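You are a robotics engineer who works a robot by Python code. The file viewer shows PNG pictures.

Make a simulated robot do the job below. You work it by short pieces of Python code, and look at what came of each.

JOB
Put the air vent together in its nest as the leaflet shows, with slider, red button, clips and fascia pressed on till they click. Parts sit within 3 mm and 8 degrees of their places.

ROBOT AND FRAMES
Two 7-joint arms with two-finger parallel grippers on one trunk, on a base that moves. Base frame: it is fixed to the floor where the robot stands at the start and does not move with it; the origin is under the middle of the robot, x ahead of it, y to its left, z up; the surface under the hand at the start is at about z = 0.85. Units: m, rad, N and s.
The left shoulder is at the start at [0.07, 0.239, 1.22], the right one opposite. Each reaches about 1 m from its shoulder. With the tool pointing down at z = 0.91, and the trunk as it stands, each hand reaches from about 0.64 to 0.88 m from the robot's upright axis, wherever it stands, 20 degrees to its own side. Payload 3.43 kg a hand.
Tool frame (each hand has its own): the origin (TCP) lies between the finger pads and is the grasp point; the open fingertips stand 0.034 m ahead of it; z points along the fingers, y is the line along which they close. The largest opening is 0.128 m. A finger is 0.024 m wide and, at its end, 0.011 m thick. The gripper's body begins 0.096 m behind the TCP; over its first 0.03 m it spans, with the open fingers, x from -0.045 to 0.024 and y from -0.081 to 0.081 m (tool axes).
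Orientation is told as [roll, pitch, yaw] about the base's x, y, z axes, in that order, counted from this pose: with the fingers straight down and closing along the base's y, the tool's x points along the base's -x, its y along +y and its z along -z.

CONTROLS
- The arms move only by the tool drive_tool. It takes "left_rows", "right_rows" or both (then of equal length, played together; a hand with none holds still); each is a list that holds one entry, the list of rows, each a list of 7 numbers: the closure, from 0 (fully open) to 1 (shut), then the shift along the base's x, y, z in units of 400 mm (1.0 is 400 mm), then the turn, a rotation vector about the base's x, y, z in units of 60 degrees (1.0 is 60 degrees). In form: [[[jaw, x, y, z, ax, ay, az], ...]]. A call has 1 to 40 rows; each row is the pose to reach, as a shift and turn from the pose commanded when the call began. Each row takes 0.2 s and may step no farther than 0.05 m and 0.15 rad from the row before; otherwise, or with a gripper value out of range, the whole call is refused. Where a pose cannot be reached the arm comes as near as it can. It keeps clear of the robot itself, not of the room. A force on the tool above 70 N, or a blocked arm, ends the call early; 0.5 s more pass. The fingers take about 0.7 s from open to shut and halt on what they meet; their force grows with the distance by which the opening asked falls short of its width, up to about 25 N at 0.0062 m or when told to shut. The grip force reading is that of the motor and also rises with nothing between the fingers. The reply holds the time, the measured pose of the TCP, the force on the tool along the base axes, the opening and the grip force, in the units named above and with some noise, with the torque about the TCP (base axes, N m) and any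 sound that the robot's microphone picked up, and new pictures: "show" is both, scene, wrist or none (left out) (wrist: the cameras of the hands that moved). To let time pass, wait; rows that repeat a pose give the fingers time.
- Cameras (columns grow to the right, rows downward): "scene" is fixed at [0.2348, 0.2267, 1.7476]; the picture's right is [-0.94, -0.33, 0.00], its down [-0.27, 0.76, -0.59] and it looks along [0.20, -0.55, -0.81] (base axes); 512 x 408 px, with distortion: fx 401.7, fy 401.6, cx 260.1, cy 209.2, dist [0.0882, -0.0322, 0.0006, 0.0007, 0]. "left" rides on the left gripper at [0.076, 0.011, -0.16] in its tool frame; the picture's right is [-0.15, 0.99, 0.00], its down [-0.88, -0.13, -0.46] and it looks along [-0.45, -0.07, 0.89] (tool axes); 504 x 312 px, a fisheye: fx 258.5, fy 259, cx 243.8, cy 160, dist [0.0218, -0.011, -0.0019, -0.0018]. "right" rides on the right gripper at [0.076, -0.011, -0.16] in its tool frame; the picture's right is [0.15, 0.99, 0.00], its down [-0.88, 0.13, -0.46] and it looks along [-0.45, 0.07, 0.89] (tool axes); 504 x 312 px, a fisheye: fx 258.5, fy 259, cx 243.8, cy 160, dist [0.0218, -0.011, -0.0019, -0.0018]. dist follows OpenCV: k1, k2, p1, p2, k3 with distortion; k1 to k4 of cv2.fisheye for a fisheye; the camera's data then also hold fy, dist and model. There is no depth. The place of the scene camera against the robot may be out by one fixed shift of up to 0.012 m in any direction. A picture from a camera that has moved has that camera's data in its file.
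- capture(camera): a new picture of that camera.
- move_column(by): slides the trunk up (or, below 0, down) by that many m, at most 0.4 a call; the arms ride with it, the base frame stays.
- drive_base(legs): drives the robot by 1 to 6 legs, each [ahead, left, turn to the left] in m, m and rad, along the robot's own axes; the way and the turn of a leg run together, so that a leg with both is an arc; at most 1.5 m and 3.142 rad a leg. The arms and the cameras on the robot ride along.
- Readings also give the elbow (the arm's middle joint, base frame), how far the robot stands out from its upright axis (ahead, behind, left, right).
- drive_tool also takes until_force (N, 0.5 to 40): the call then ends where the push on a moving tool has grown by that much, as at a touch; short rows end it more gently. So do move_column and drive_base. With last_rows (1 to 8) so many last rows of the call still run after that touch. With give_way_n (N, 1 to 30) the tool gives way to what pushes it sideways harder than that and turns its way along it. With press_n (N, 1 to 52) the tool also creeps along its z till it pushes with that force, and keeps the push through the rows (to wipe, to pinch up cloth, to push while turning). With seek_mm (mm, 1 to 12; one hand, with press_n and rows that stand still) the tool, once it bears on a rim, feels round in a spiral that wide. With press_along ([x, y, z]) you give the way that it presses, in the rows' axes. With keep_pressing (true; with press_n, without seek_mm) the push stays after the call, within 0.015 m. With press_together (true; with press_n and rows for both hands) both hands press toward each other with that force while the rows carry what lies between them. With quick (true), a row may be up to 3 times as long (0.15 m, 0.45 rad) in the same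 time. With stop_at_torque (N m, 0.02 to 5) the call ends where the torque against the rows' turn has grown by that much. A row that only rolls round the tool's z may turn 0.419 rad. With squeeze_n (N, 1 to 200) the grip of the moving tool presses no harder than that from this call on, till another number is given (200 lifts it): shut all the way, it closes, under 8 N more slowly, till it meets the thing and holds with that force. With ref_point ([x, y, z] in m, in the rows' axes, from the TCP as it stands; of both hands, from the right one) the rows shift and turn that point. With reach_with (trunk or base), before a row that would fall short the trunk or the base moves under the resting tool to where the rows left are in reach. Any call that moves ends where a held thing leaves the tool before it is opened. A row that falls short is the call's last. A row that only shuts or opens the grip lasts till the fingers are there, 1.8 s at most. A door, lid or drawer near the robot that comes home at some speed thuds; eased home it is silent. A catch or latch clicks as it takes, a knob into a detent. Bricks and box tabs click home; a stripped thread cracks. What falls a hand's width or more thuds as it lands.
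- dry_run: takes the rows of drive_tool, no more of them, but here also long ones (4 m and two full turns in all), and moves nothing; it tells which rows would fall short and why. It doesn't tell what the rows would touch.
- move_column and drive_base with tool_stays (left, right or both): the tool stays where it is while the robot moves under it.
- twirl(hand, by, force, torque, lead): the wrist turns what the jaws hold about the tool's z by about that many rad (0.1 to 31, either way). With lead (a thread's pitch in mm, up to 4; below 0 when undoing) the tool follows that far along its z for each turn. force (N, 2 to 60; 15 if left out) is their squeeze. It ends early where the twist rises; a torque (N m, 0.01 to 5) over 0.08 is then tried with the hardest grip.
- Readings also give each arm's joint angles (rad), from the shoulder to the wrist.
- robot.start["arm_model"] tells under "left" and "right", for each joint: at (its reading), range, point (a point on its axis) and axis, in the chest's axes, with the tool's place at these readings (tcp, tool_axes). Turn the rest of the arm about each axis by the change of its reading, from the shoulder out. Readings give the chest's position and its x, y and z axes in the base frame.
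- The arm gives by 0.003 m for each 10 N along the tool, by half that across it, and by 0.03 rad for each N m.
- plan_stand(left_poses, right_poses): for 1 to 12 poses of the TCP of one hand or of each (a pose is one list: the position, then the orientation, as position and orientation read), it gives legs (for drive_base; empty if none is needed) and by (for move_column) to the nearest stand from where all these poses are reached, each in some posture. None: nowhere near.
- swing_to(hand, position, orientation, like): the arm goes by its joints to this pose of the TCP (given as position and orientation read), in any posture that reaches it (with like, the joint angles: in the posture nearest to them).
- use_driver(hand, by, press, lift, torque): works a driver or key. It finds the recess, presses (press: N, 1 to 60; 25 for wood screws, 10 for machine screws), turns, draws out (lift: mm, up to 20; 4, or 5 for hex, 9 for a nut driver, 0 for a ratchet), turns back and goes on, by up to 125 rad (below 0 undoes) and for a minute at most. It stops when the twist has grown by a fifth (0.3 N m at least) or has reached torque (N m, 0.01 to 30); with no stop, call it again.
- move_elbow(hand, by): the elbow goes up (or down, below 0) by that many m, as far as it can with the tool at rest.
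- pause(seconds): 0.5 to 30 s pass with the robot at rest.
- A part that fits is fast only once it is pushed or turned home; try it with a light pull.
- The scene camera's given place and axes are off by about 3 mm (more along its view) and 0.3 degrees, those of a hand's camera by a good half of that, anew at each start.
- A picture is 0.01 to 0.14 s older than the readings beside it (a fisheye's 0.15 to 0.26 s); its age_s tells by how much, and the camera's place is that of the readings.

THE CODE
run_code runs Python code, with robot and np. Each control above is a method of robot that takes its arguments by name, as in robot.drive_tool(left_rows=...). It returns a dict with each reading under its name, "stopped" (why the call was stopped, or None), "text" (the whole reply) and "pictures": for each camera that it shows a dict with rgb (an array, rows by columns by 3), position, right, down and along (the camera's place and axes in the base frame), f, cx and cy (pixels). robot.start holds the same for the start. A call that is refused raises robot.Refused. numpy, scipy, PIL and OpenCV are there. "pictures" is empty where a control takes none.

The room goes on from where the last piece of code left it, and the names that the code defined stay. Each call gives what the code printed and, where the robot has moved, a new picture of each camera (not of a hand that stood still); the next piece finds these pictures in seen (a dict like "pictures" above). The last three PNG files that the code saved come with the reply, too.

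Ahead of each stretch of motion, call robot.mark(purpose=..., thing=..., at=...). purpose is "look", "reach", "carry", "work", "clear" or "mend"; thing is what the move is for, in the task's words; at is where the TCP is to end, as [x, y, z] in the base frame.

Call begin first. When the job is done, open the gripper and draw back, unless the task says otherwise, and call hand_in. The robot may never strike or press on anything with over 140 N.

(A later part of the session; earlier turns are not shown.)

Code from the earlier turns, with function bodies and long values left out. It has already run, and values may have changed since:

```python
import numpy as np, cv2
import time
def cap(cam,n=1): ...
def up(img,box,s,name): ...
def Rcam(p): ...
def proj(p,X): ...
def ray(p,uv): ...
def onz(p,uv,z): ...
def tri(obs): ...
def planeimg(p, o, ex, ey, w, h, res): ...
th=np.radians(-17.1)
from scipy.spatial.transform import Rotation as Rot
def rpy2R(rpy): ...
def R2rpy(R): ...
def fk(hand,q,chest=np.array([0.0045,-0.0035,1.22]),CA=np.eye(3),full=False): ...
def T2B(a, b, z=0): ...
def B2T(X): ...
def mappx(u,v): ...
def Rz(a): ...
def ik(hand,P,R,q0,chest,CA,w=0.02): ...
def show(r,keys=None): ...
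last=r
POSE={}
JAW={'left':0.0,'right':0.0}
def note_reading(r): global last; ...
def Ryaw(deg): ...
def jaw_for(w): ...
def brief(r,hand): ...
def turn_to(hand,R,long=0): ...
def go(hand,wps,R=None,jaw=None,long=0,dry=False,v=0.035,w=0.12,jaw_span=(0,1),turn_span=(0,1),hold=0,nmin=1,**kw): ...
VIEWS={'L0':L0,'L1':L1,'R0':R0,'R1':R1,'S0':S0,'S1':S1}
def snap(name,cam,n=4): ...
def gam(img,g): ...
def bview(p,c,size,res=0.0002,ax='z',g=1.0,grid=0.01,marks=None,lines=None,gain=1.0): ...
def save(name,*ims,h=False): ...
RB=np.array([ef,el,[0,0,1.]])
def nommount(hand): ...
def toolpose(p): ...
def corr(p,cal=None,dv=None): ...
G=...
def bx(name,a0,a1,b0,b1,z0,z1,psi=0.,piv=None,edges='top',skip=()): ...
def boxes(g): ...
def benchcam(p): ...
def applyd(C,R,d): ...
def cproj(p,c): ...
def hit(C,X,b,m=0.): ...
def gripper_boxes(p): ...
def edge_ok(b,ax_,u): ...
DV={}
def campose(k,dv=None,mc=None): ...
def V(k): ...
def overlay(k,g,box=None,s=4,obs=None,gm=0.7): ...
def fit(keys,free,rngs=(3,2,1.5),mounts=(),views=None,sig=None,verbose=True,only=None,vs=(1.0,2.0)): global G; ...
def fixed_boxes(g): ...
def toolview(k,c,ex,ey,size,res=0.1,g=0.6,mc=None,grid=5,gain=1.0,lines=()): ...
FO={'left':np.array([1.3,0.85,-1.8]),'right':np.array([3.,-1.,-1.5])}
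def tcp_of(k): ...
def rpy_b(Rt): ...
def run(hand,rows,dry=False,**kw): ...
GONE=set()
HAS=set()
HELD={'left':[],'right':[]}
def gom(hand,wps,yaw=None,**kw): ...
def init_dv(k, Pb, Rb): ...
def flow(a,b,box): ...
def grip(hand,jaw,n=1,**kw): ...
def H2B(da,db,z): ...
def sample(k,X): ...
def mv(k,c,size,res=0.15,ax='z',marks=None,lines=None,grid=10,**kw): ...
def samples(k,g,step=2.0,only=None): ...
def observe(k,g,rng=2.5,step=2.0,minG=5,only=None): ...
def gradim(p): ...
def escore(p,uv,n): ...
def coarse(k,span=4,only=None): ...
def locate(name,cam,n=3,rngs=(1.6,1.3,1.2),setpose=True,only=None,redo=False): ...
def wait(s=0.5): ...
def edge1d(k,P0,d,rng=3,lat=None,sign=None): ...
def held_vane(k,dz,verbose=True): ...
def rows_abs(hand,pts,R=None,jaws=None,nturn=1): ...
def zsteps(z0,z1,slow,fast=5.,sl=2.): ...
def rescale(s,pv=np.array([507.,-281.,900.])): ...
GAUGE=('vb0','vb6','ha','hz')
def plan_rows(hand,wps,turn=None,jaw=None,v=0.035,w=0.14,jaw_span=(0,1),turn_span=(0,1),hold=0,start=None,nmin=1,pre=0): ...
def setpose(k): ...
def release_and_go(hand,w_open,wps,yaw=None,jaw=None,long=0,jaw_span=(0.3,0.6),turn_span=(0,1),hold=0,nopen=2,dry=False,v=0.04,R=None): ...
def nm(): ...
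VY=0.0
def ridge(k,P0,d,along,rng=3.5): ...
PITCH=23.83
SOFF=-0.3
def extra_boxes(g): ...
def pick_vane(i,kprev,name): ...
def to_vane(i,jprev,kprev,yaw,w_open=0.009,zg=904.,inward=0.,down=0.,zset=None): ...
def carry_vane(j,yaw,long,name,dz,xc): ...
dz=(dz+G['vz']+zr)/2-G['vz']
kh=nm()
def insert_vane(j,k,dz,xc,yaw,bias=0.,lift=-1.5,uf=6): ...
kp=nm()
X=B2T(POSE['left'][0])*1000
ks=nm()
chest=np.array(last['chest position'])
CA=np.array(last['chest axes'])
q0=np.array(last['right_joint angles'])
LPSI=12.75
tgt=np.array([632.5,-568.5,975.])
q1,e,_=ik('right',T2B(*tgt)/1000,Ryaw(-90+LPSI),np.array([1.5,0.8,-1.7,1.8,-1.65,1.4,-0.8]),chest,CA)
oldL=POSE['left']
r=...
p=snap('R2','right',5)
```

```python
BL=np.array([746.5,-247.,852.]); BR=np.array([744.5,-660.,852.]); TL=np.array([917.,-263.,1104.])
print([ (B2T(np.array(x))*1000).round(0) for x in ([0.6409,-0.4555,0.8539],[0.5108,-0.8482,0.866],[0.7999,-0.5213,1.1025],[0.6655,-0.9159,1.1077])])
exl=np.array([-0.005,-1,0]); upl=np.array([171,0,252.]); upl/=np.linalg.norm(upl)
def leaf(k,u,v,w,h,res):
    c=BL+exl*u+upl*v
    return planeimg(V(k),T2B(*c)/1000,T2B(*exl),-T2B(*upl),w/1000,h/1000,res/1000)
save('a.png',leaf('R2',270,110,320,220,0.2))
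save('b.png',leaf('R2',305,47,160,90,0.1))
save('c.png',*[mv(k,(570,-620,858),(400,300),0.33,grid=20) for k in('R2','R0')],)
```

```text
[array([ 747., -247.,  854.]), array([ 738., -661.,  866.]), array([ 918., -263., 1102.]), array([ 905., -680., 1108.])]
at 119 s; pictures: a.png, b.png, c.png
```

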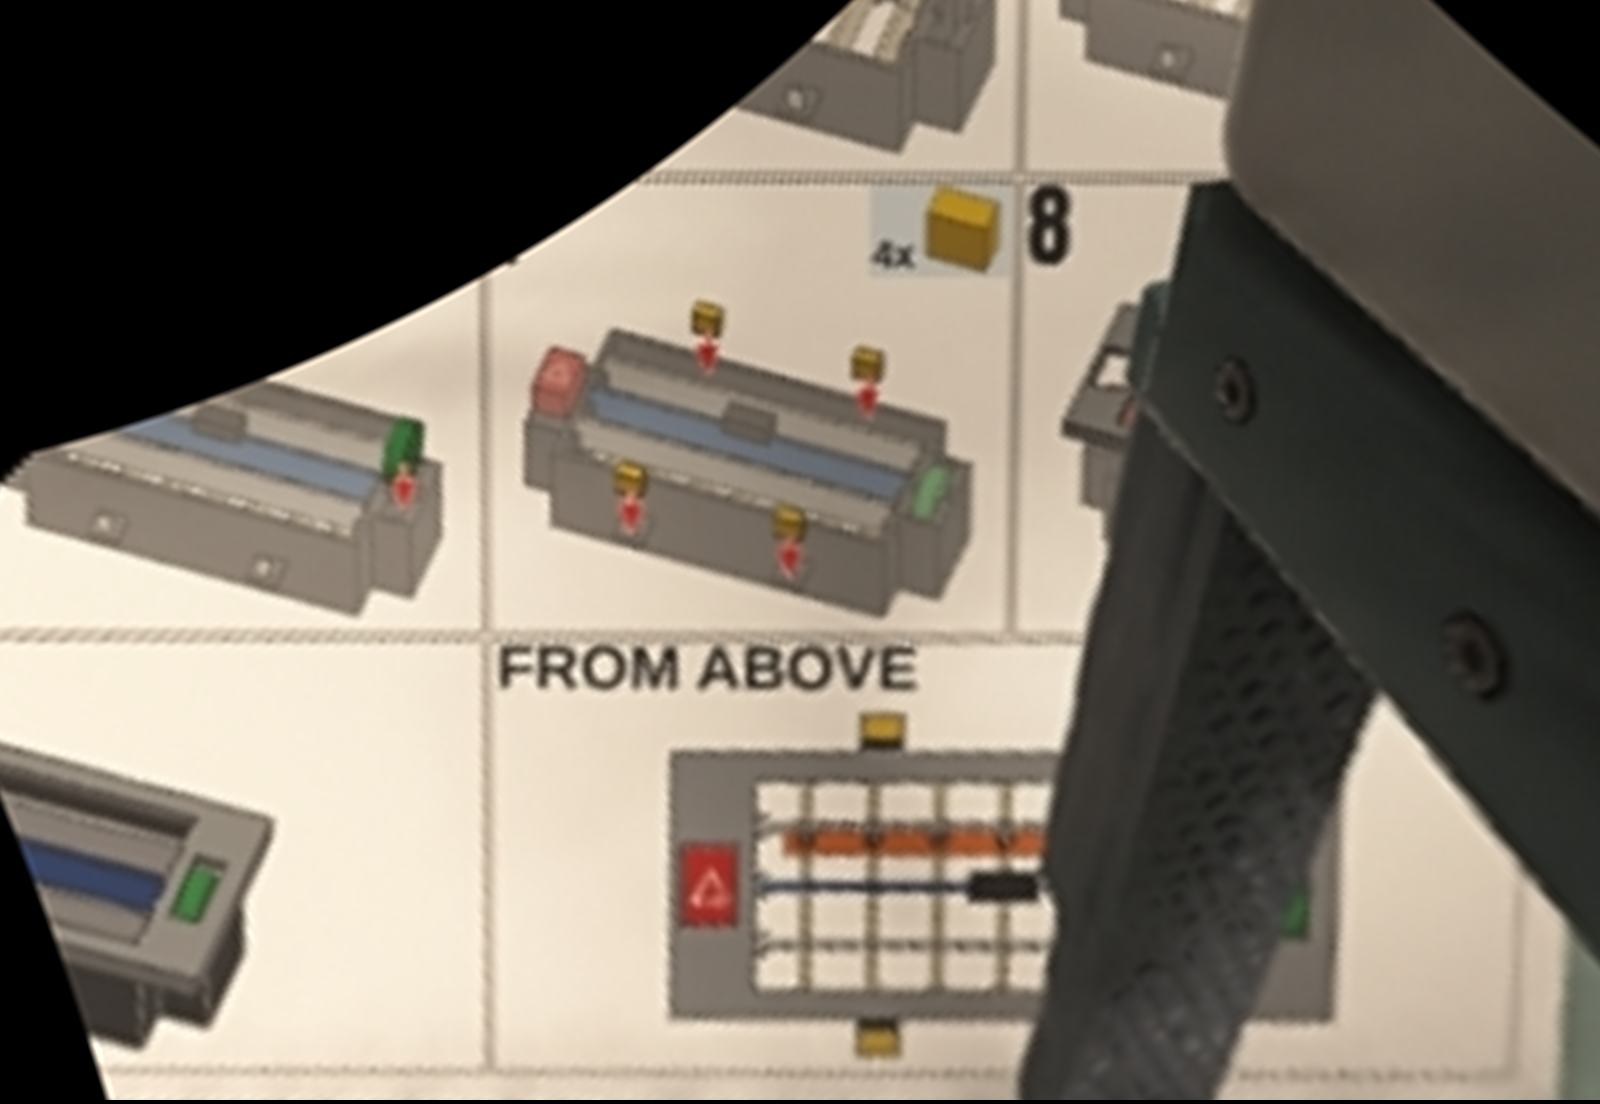

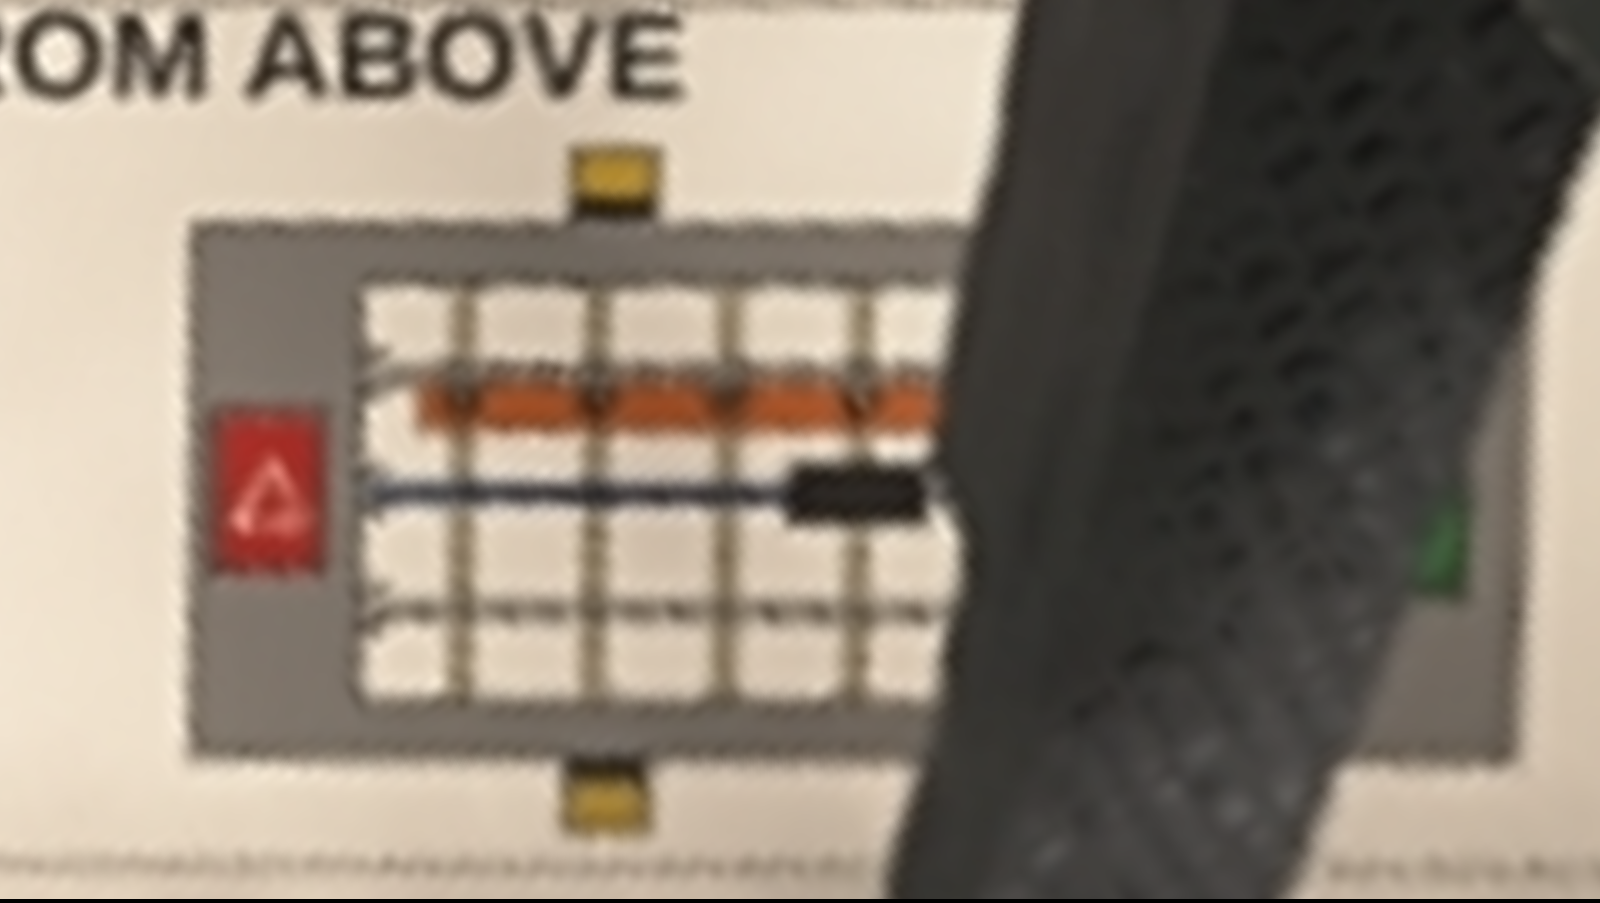

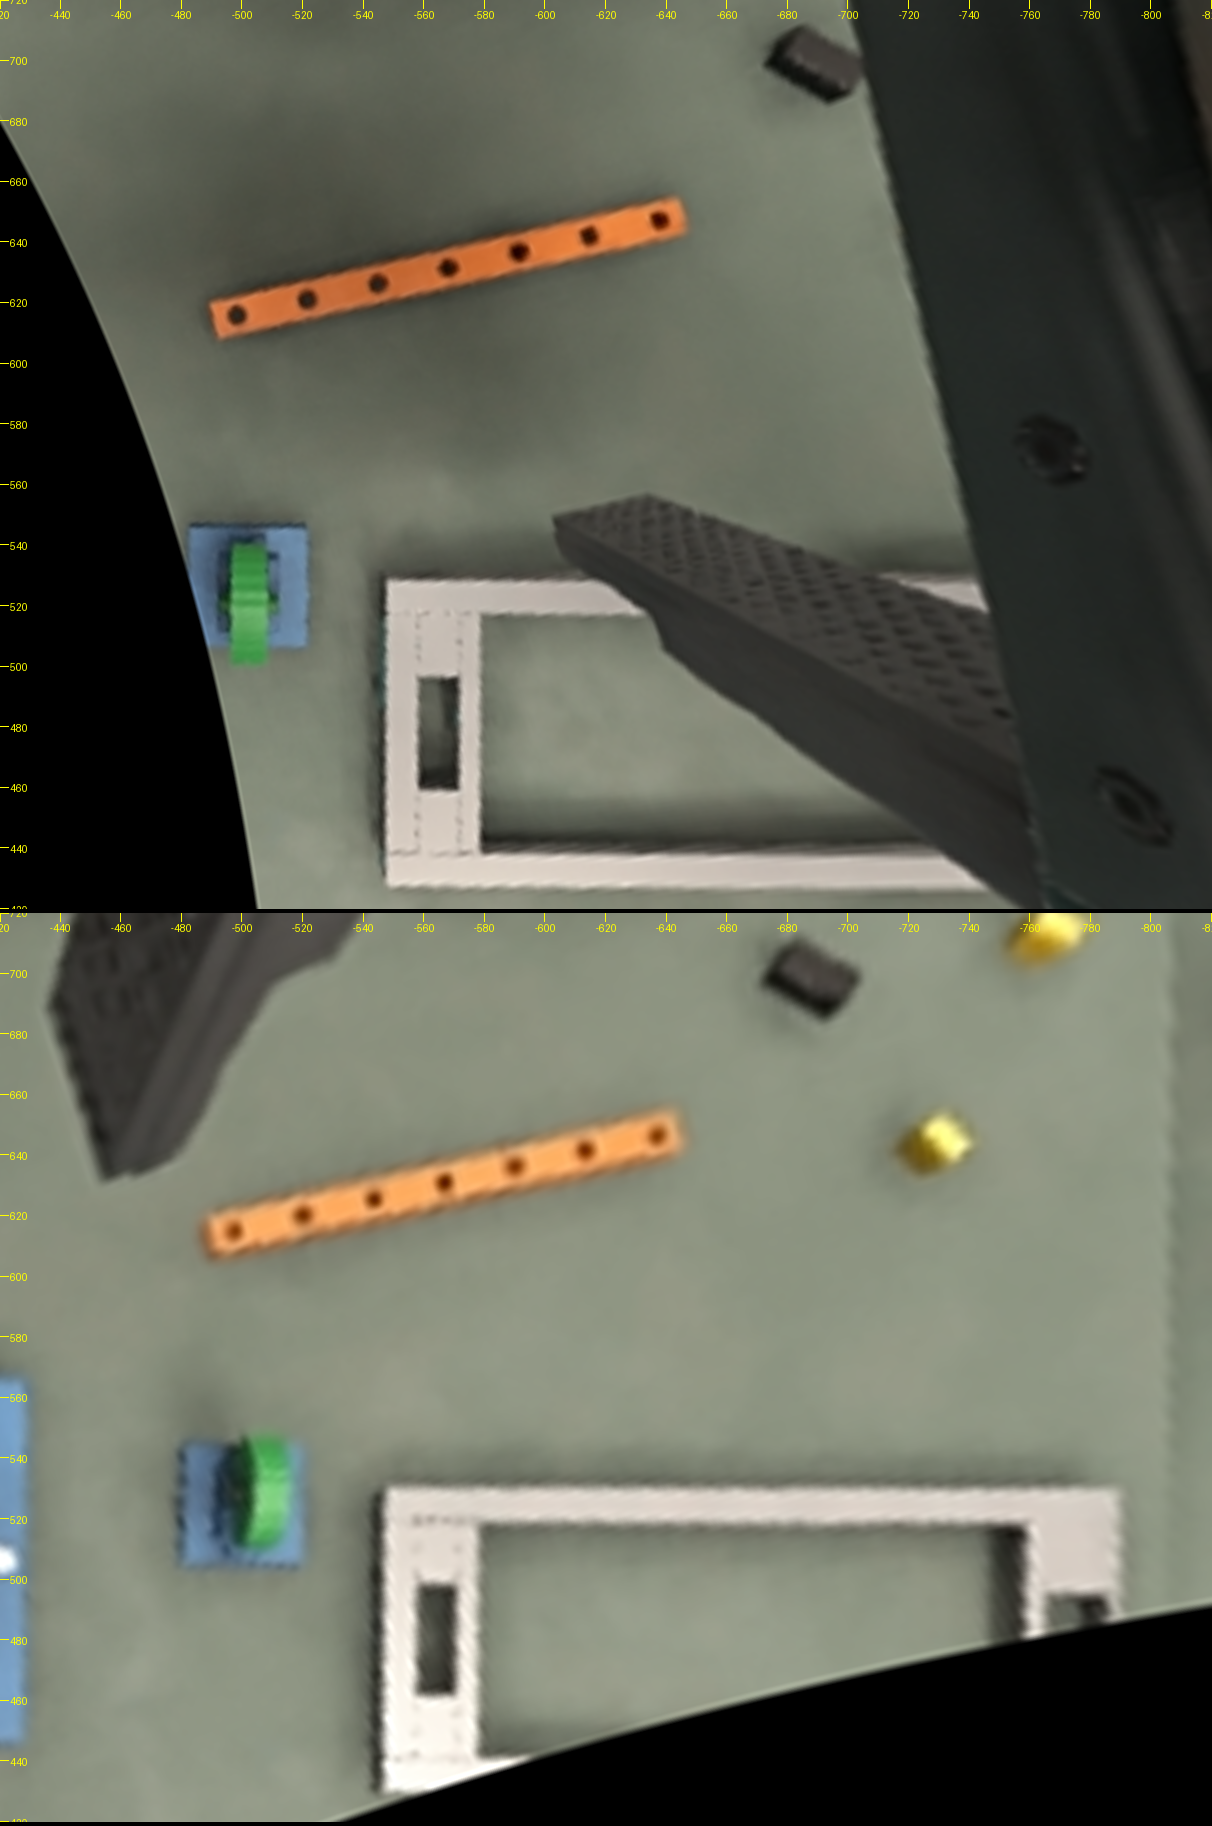

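```python
G.update(ka=631.2,kb=-568.,kpsi=12.6,kL=158.,kW=12.5,kz=856.,
 fa=480.5,fb=-666.,fpsi=-0.3,fA=99.,fB=240.,fz=864.,fa_in=78.,fb_in=178.,fwA=36.,fwB=13.5,fwb=102.,frA=31.,frB=21.,frb=-104.,
 wa=526.,wb=-501.5,wS=40.,wz=855.)
_eb=extra_boxes
def extra_boxes(g):
    B=_eb(g)
    B.append(bx('link',g['ka']-g['kW']/2,g['ka']+g['kW']/2,g['kb']-g['kL']/2,g['kb']+g['kL']/2,850,g['kz'],np.radians(g['kpsi']),None,'top'))
    a,b,ps=g['fa'],g['fb'],np.radians(g['fpsi']); pv=(a,b); A,Bb,Ai,Bi,z=g['fA']/2,g['fB']/2,g['fa_in']/2,g['fb_in']/2,g['fz']
    for s in(-1,1):
        B.append(bx('fascia',a+s*Ai,a+s*A,b-Bb,b+Bb,850,z,ps,pv,'longb',('a-' if s>0 else 'a+',)))
        B.append(bx('fascia',a-A,a+A,b+s*Bi,b+s*Bb,850,z,ps,pv,'longa',('b-' if s>0 else 'b+',)))
    B.append(bx('fascia',a-Ai,a+Ai,b-Bi,b+Bi,z-0.02,z,ps,pv,'top'))
    B.append(bx('fascia',a-g['fwA']/2,a+g['fwA']/2,b+g['fwb']-g['fwB']/2,b+g['fwb']+g['fwB']/2,z-0.02,z,ps,pv,'top'))
    B.append(bx('fascia',a-g['frA']/2,a+g['frA']/2,b+g['frb']-g['frB']/2,b+g['frb']+g['frB']/2,z-0.02,z,ps,pv,'top'))
    B.append(bx('wstand',g['wa']-g['wS']/2,g['wa']+g['wS']/2,g['wb']-g['wS']/2,g['wb']+g['wS']/2,850,g['wz'],np.radians(g['psi']),None,'top'))
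    B.append(bx('wheel',g['wa']-19,g['wa']+19,g['wb']-7,g['wb']+7,855,893,np.radians(g['psi']),None,None))
    return B
new=[f for f in G if f[0] in 'kfw']
K2=['L1','L2','L7','L11','L15','L19','L20','L23','L34','R0','R1']
sel=lambda n:n in('link','fascia','wstand')
fit(K2,new,rngs=(3,2,1.3),views=[],only=sel)
init_dv('R2',B2T(VIEWS['R2']['dr'][0])*1000,RB@VIEWS['R2']['dr'][1]); DV['R2']*=0.0
print(coarse('R2')); fit(['R2'],[],rngs=(2,1.3,1.2),vs=(1.5,2.5))
save('a.png',overlay('R2',G,(0,0,400,220),4)); save('b.png',overlay('R1',G,(170,50,480,220),5))
```

```text
ka=631.21(0.19) kb=-566.14(0.42) kpsi=12.91(0.09) kL=158.57(0.82) kW=12.35(0.13) kz=858.03(0.35) fa=479.54(0.04) fb=-665.99(0.12) fpsi=-0.13(0.03) fA=99.79(0.09) fB=241.73(0.25) fz=862.72(0.11) fa_in=77.38(0.10) fb_in=179.38(0.27) fwA=36.03(0.24) fwB=12.52(0.19) fwb=103.22(0.15) frA=30.65(0.71) frB=21.21(0.76) frb=-106.01(0.40) wa=525.75(0.16) wb=-501.09(0.30) wS=39.26(0.25) wz=855.60(0.43)
L1 410 med|e| 0.15 [-3.7   1.    0.52  1.54  1.06  1.21]
L2 270 med|e| 0.12 [-0.48  0.1   2.14 -0.02  0.09 -1.08]
L7 245 med|e| 0.07 [ 0.99 -1.1  -0.6  -1.64 -0.67  0.17]
L11 256 med|e| 0.16 [-0.63  1.98  1.32  0.79  1.97 -0.48]
L15 328 med|e| 0.09 [ 2.12 -1.67 -1.14 -3.9  -2.37  0.27]
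L19 385 med|e| 0.22 [ 2.14  0.03  0.29 -1.28 -1.43 -2.82]
L20 270 med|e| 0.24 [-0.56  1.72  0.6   2.27  3.49  1.4 ]
L23 208 med|e| 0.11 [-0.55 -0.73  1.63  2.01 -1.73 -0.01]
L34 159 med|e| 0.32 [ 3.49  0.23  2.14 -4.45 -1.42 -2.28]
R0 249 med|e| 0.13 [ 0.12  1.45 -0.    0.99  1.2  -0.57]
R1 372 med|e| 0.20 [ 0.   -0.46 -0.05 -1.2  -0.06  0.63]
(np.float64(6.256937957258751), np.float64(0.0), np.float64(1.0), np.float64(0.0))

R2 423 med|e| 0.23 [ 0.45 -1.04 -0.66  0.64 -0.01 -1.88]
at 119 s; pictures: a.png, b.png
```

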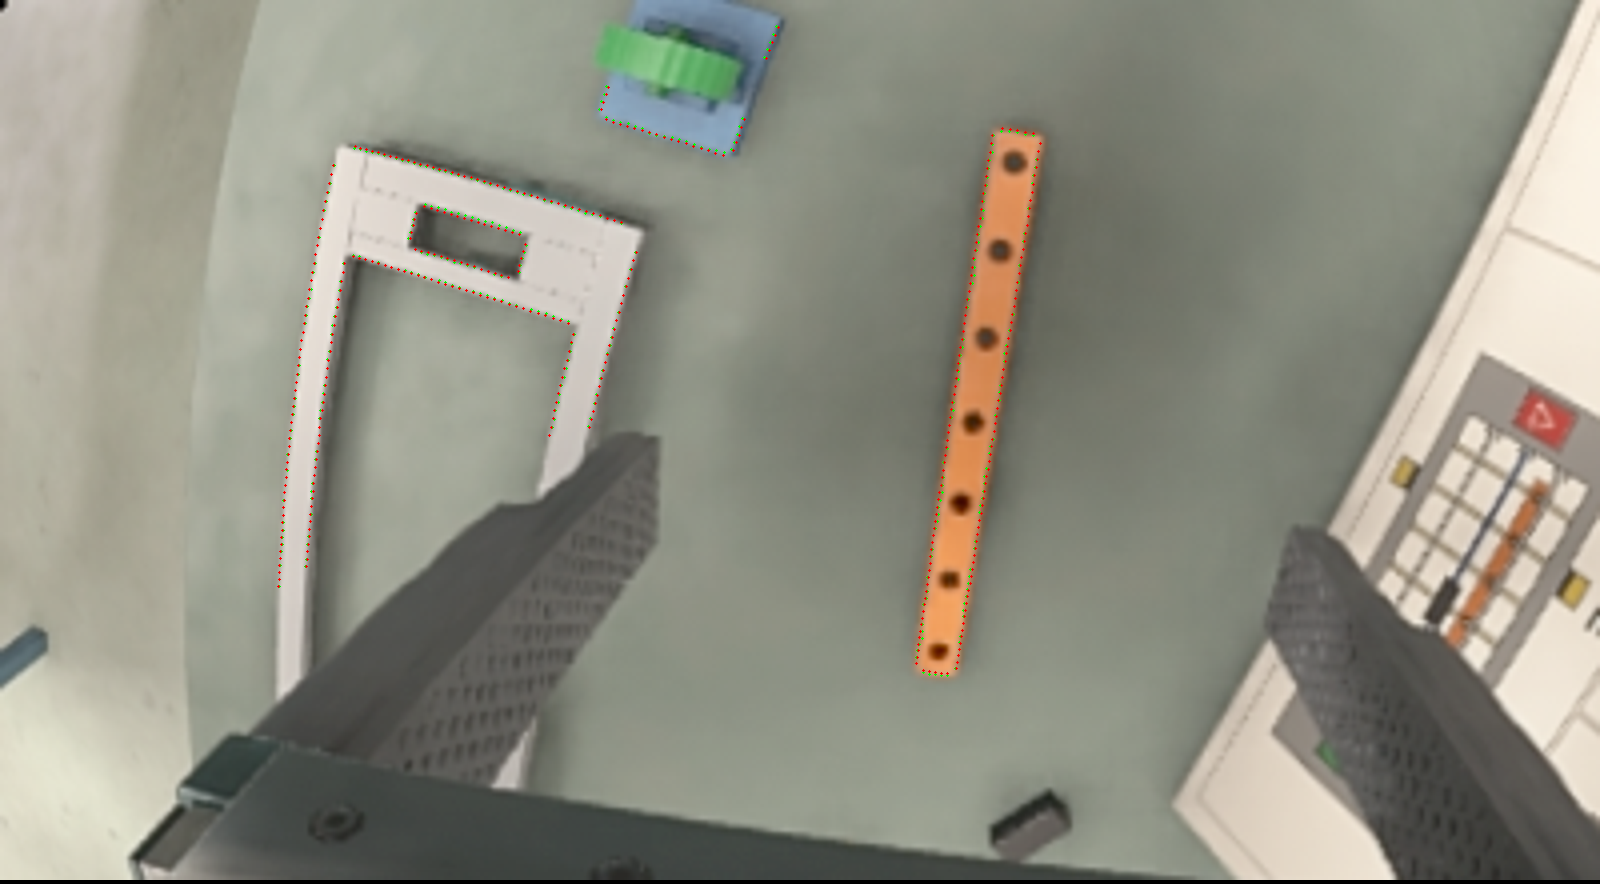

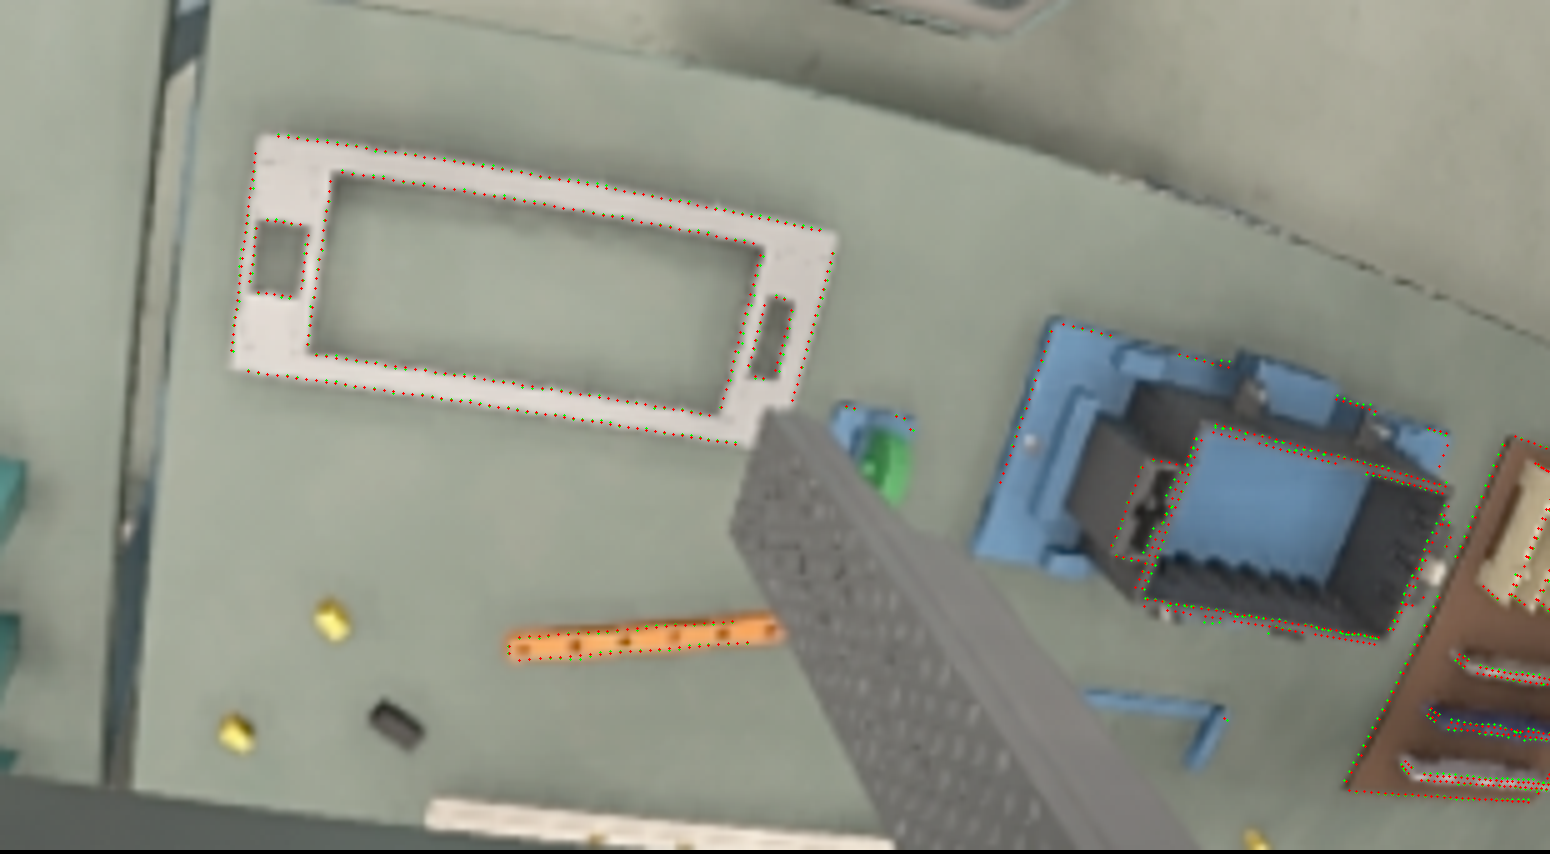

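```python
KEYS=['L0','L1','L2','L3','L5','L7','L8','L11','L15','L19','L20','L23','L28','L31','L34','L35','L36','R0','R1','R2']
free=[f for f in G if f[0] not in 'gv' and f not in('lo','vz0','hz0')+GAUGE]
t=time.time()
fit(KEYS,free,rngs=(1.2,),mounts=('left','right'),sig=dict(hw=0.3),vs=(1.5,2.0),verbose=True)
print(time.time()-t)
save('a.png',toolview('R2',(12,70,-10),(0,1,0),(0,0,-1),(60,110),0.12),toolview('R2',(12,-70,-10),(0,1,0),(0,0,-1),(60,110),0.12),toolview('R1',(12,70,-10),(0,1,0),(0,0,-1),(60,110),0.12),h=True)
save('b.png',*[mv(k,H2B(18.5,0,902),(170,22),0.1,g=0.9) for k in('L20','L28','L31','L34','L35')])
```

```text
psi=-0.25(0.02) tpsi=-0.34(0.02) hpsi=-0.27(0.01) ta0=438.53(0.06) ta1=688.84(0.18) tb0=-73.41(0.12) tb1=169.12(0.23) tz=852.98(0.16) sL=177.11(0.40) sT=3.59(0.04) sz=879.33(0.17) na=506.81(0.05) nb=-281.30(0.14) nA=119.20(0.10) nB=292.49(0.17) nz=859.90(0.10) hb=-281.11(0.14) hA=91.10(0.06) hB=186.89(0.11) hw=3.72(0.02) lA=47.31(0.11) lB=22.74(0.07) lz=912.24(0.09) rA=47.25(0.11) rB=22.93(0.09) rz=920.13(0.12) ua0=635.19(0.23) ua1=677.06(0.46) ub=-282.07(0.18) uB=130.07(0.33) uw=9.66(0.21) uz=858.28(0.44) uw2=7.13(0.20) sa0=578.36(0.10) sb0=46.90(0.26) sa1=618.19(0.12) sb1=45.95(0.29) sa2=657.90(0.15) sb2=45.85(0.31) pz=894.29(0.08) ka=631.63(0.19) kb=-566.42(0.42) kpsi=12.85(0.07) kL=159.22(0.48) kW=12.18(0.09) kz=857.71(0.31) fa=479.87(0.10) fb=-666.00(0.43) fpsi=-0.08(0.03) fA=99.77(0.12) fB=242.09(0.37) fz=862.59(0.17) fa_in=77.42(0.11) fb_in=179.96(0.34) fwA=36.17(0.20) fwB=12.74(0.14) fwb=103.51(0.18) frA=30.49(0.73) frB=20.79(0.68) frb=-106.31(0.39) wa=525.75(0.11) wb=-500.33(0.30) wS=39.15(0.17) wz=856.20(0.26)
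left [-0.54  0.16 -0.68 -0.71 -0.    0.82]
right [ 0.35  1.01 -0.15  0.15  1.82 -0.96]
L0 1112 med|e| 0.21 [-0.71  0.57  0.15  2.05  2.95  2.2 ]
L1 1243 med|e| 0.16 [-4.43  0.06  0.55  0.86  3.    2.52]
L2 1813 med|e| 0.14 [-0.84 -0.12  1.56  0.02  0.52 -0.39]
L3 1230 med|e| 0.12 [-1.2  -1.98 -1.95 -0.73 -1.66 -0.32]
L5 1096 med|e| 0.13 [-0.53  0.   -1.1   1.33 -1.14 -1.49]
L7 1337 med|e| 0.11 [ 0.66 -1.47 -1.22 -2.75 -0.21  0.29]
L8 988 med|e| 0.15 [ 1.35 -0.55  0.78 -5.46 -1.63 -0.11]
L11 1351 med|e| 0.18 [-1.42  2.4   0.92  3.46  1.89 -0.35]
L15 1281 med|e| 0.13 [ 1.53 -1.78 -1.65 -4.11 -1.09  0.21]
L19 1374 med|e| 0.13 [ 1.7   0.15 -0.19  0.02 -0.89 -1.83]
L20 1153 med|e| 0.14 [-0.76  1.52 -0.21  1.13  2.78  1.82]
L23 1406 med|e| 0.13 [-0.96 -1.23  1.16  0.62 -1.02  0.32]
L28 1547 med|e| 0.17 [-0.57  0.08  0.44  4.78  0.27  0.14]
L31 1178 med|e| 0.20 [ 0.69  1.05 -1.26  4.39 -2.68 -2.4 ]
L34 1605 med|e| 0.18 [ 1.96  0.32  1.66 -3.35  0.76  0.17]
L35 1362 med|e| 0.17 [ 1.56  1.37 -1.38 -2.69 -1.48 -0.93]
L36 607 med|e| 0.19 [ 1.43 -0.22  1.04 -0.02 -0.36  0.67]
R0 1088 med|e| 0.15 [ 0.89  1.98  0.08  1.01 -0.13 -0.78]
R1 1022 med|e| 0.19 [-0.94  0.13  0.4  -1.43  0.75  0.89]
R2 423 med|e| 0.17 [ 0.4  -1.09 -0.63  0.51  0.55 -0.73]
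27.65895366668701
at 119 s; pictures: a.png, b.png
```

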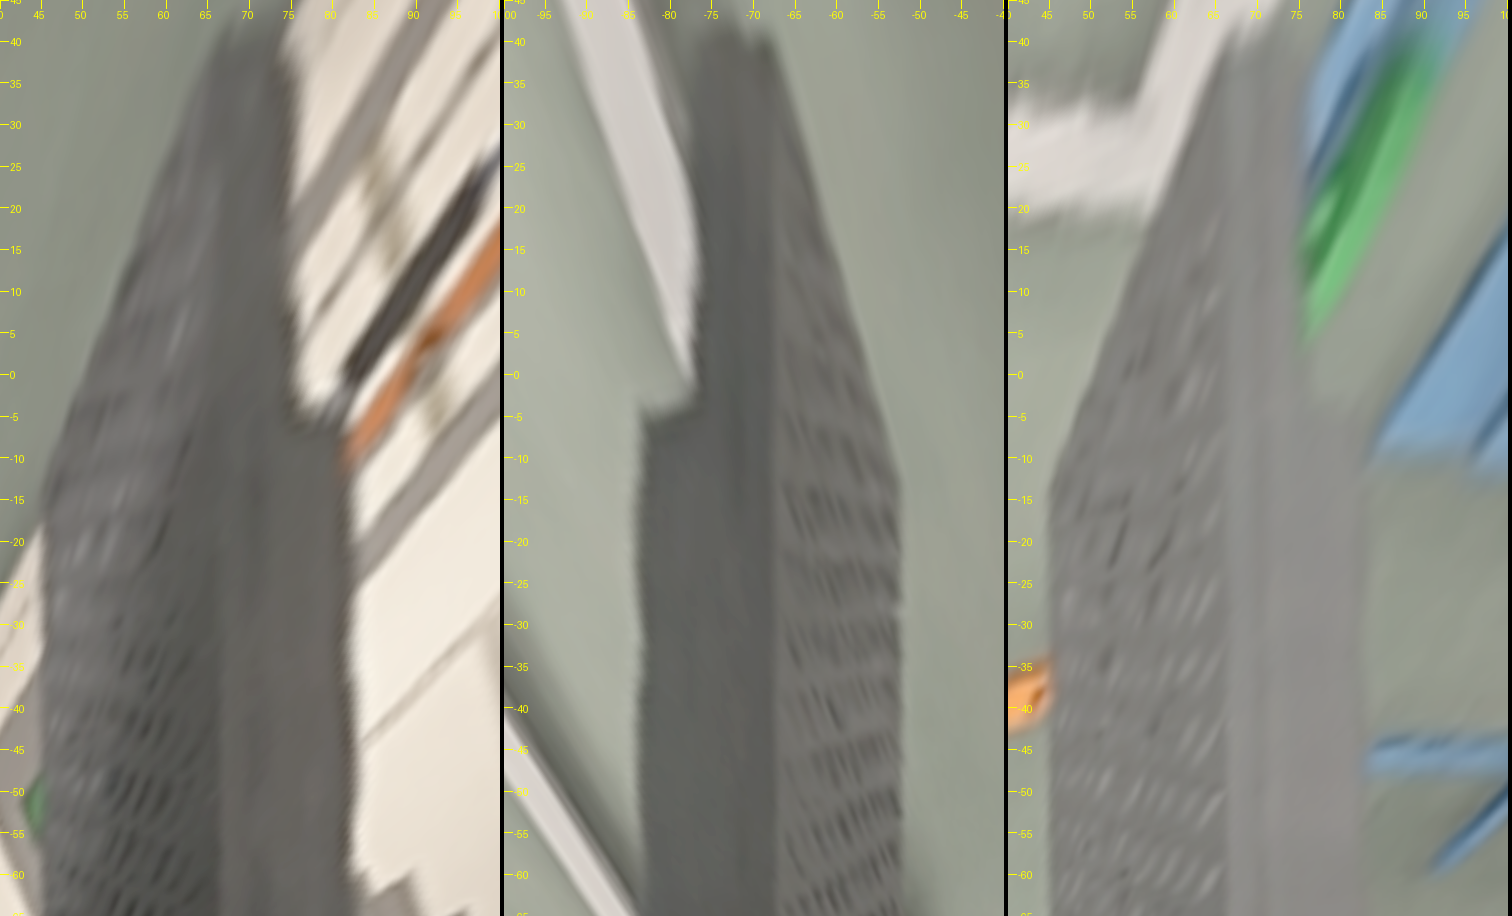

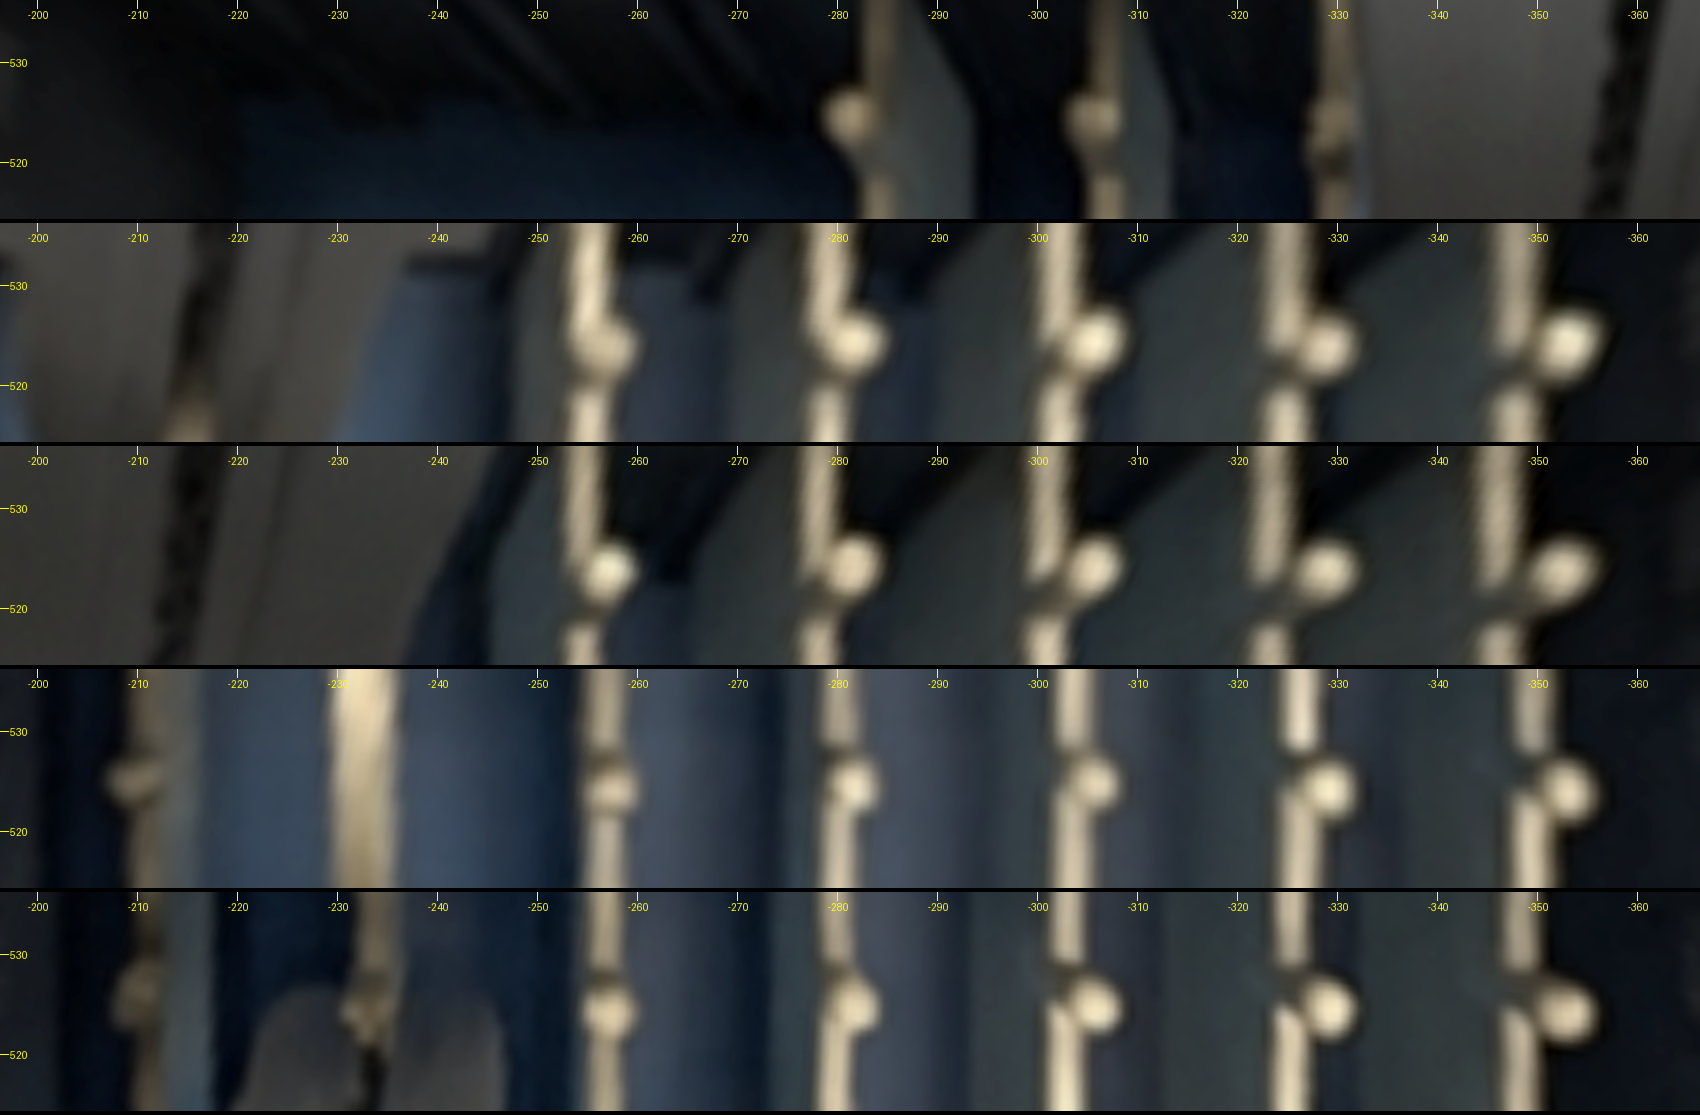

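```python
FO['right']=np.array([3.05,-0.9,-2.6])
X,Rt=tcp_of('R2'); print(X.round(2),rpy_b(Rt).round(2),(B2T(VIEWS['R2']['tcp'])*1000).round(1),(B2T(toolpose(VIEWS['R2'])[0])*1000).round(1))
setpose('R2')
NR=[2]
def nr():
    NR[0]+=1; return f'R{NR[0]}'
def holes(k,z,cen,u,idx,dark=True,r=4.2):
    out=[]; v=np.array([-u[1],u[0],0]); s=np.arange(-r,r+.01,0.2); A,B=np.meshgrid(s,s)
    for i in idx:
        c=np.array([cen[0],cen[1],z])+u*i*PITCH
        for it in range(3):
            P_=c+A[...,None]*u+B[...,None]*v; im=sample(k,P_); val=im[...,0]-0.0*im[...,2]
            m=(A**2+B**2)<=r*r; hi=np.percentile(val[m],92); lo=val[m].min()
            w_=np.clip((hi-val)/(hi-lo)-0.3,0,0.4)*m
            c=c+u*(w_*A).sum()/w_.sum()+v*(w_*B).sum()/w_.sum()
        out.append(c)
    return np.array(out)
u=np.array([-np.sin(np.radians(G['kpsi'])),np.cos(np.radians(G['kpsi'])),0])
Hh=holes('R2',G['kz'],(G['ka'],G['kb']),u,range(-3,4)); print(Hh.round(2),Hh.mean(0).round(2),np.linalg.norm(Hh[-1]-Hh[0])/6)
cen=Hh.mean(0); tgt=np.array([cen[0],cen[1],887.6])
rows=plan_rows('right',[T2B(*(tgt+[0,0,50]))/1000,T2B(*(tgt+[0,0,8]))/1000],turn_to('right',Ryaw(-90+G['kpsi'])),jaw_for(0.024),v=0.018,jaw_span=(0,0.7))
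r=run('right',rows)
r=run('right',rows_abs('right',[tgt+[0,0,5],tgt+[0,0,2.5],tgt+[0,0,1],tgt]),until_force=3)
kr=nr(); locate(kr,'right',n=3,setpose=False)
save('a.png',overlay(kr,G,(0,0,400,220),4))
```

```text
[ 632.39 -566.19  977.34] [-1.500e-01  6.000e-02 -7.727e+01] [ 633.3 -568.8  973.3] [ 633.  -569.9  974.1]
[[ 647.5  -636.11  857.71]
 [ 642.25 -612.84  857.71]
 [ 636.91 -589.61  857.71]
 [ 631.61 -566.3   857.71]
 [ 626.36 -543.07  857.71]
 [ 621.05 -519.77  857.71]
 [ 615.85 -496.58  857.71]] [ 631.65 -566.33  857.71] 23.8455717031821
t=121.0 right bench=[ 0.6326 -0.5677  0.8945] rp=[-0.006  0.001] yaw=-77.21 F=[0.5 0.1 0.3] M=[-0.    0.01  0.  ] w=0.0242 g=0.0 stop=None
   > right joints allow a turn about the tool's z of: [3.84, -2.094]
t=122.3 right bench=[ 0.6315 -0.5693  0.8854] rp=[-0.004  0.   ] yaw=-77.32 F=[-0.4 -0.   0. ] M=[-0.01 -0.    0.01] w=0.0242 g=0.1 stop=None
   > right joints allow a turn about the tool's z of: [3.84, -2.094]
R3 TCP [ 630.26 -565.88  889.75] rpy [-3.00e-01  2.00e-02 -7.72e+01] | reckoned [ 631.65 -566.33  887.6 ] [  0.     0.   -77.15] n 552 / 552 med 0.21
at 122 s; pictures: scene, right, a.png
```

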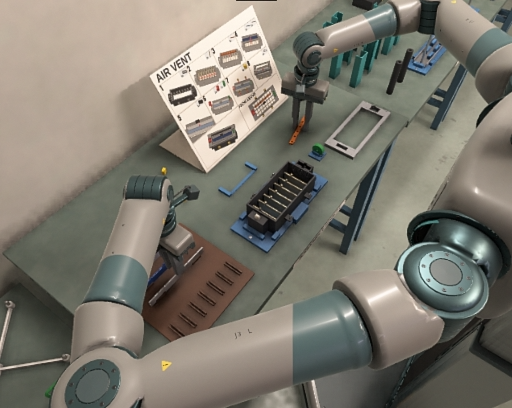

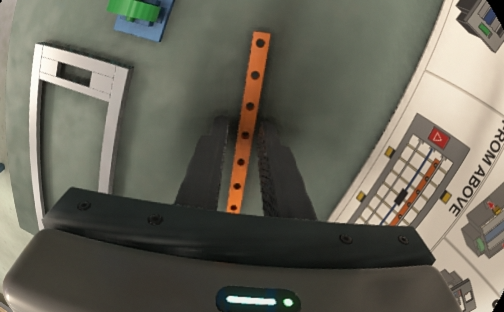

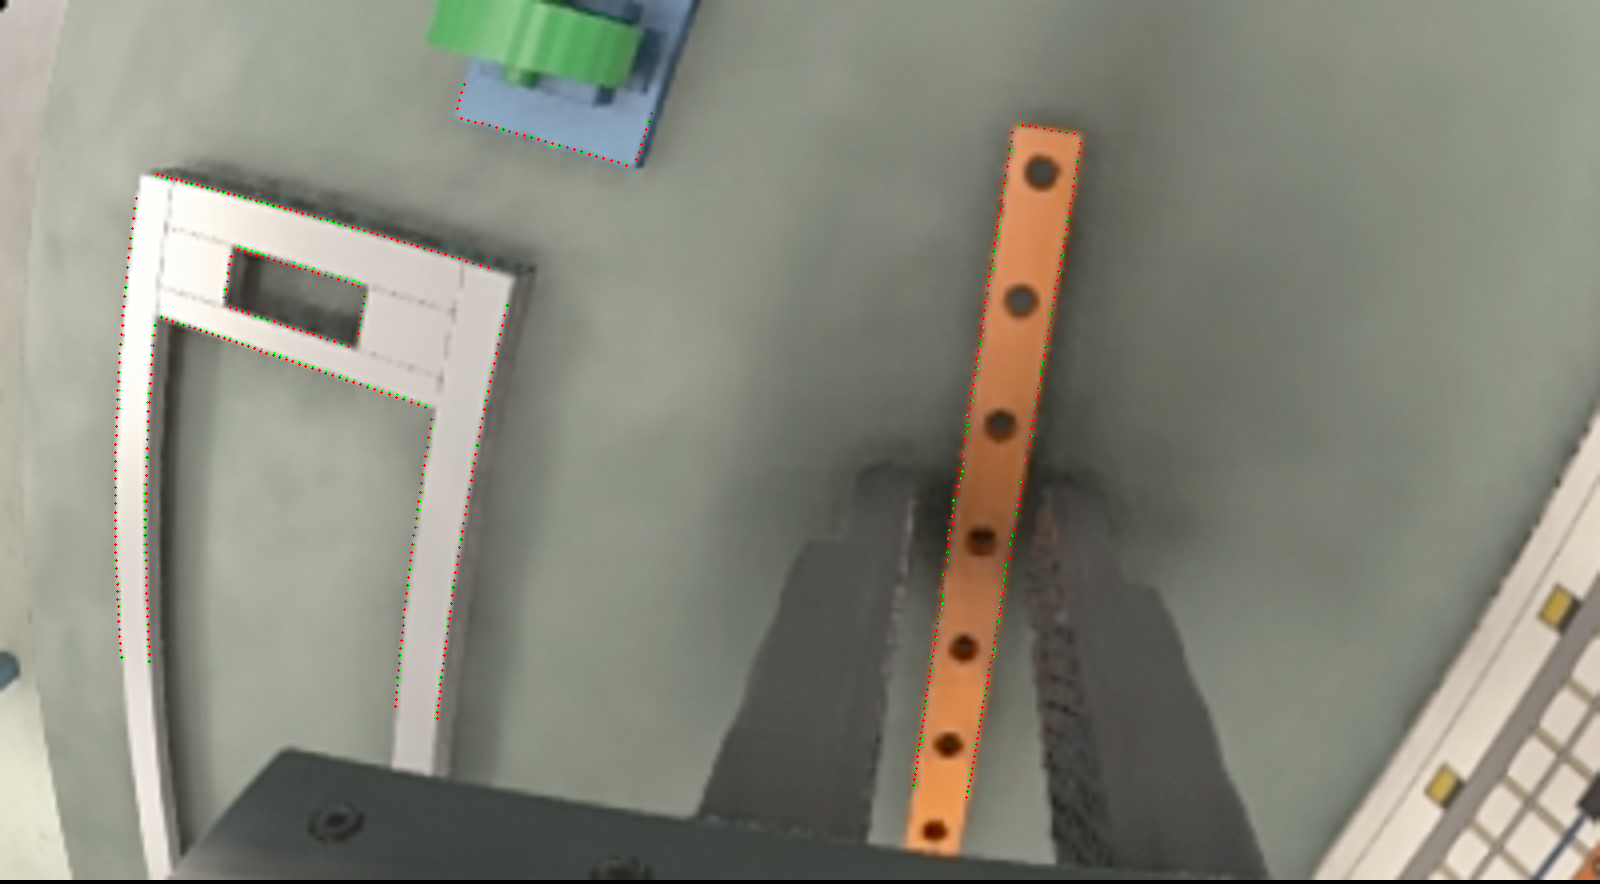

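```python
d=T2B(1.1,-0.2,-1.3)/400
row=[float(c) for c in d]+[0,0,0]
r=run('right',[[JAW['right']]+row,[1.0]+row,[1.0]+row,[1.0]+row,[1.0]+row])
kg=nr(); locate(kg,'right',n=4)
GONE.add('link'); HELD['right']=[(-82,82,-8,8,26,38)]
X,Rt=tcp_of(kg)
Hh=holes(kg,G['kz'],(G['ka'],G['kb']),u,range(-3,4)); print(((Hh-X)@Rt).round(2))
save('a.png',overlay(kg,G,(0,0,400,220),4))
```

```text
t=123.5 right bench=[ 0.6325 -0.5689  0.8841] rp=[0.004 0.003] yaw=-77.27 F=[-1.1  0.7  1.6] M=[-0.08  0.01 -0.02] w=0.0111 g=25.5 stop=None
   > left_mean force: [-0.03, 0.22, 0.06]
   > right_mean force: [-0.11, 0.23, 1.15]
   > right joints allow a turn about the tool's z of: [3.84, -2.094]
R4 TCP [ 631.51 -565.84  889.89] rpy [  0.31   0.09 -77.28] | reckoned [ 632.75 -566.53  886.3 ] [  0.     0.   -77.15] n 467 / 467 med 0.22
[[-72.4   -2.9   32.06]
 [-49.24  -2.53  32.1 ]
 [-25.2   -2.36  32.13]
 [ -0.76  -0.52  32.18]
 [ 22.96  -0.31  32.22]
 [ 47.09  -0.2   32.26]
 [ 71.02  -0.38  32.29]]
at 124 s; pictures: scene, right, a.png
```

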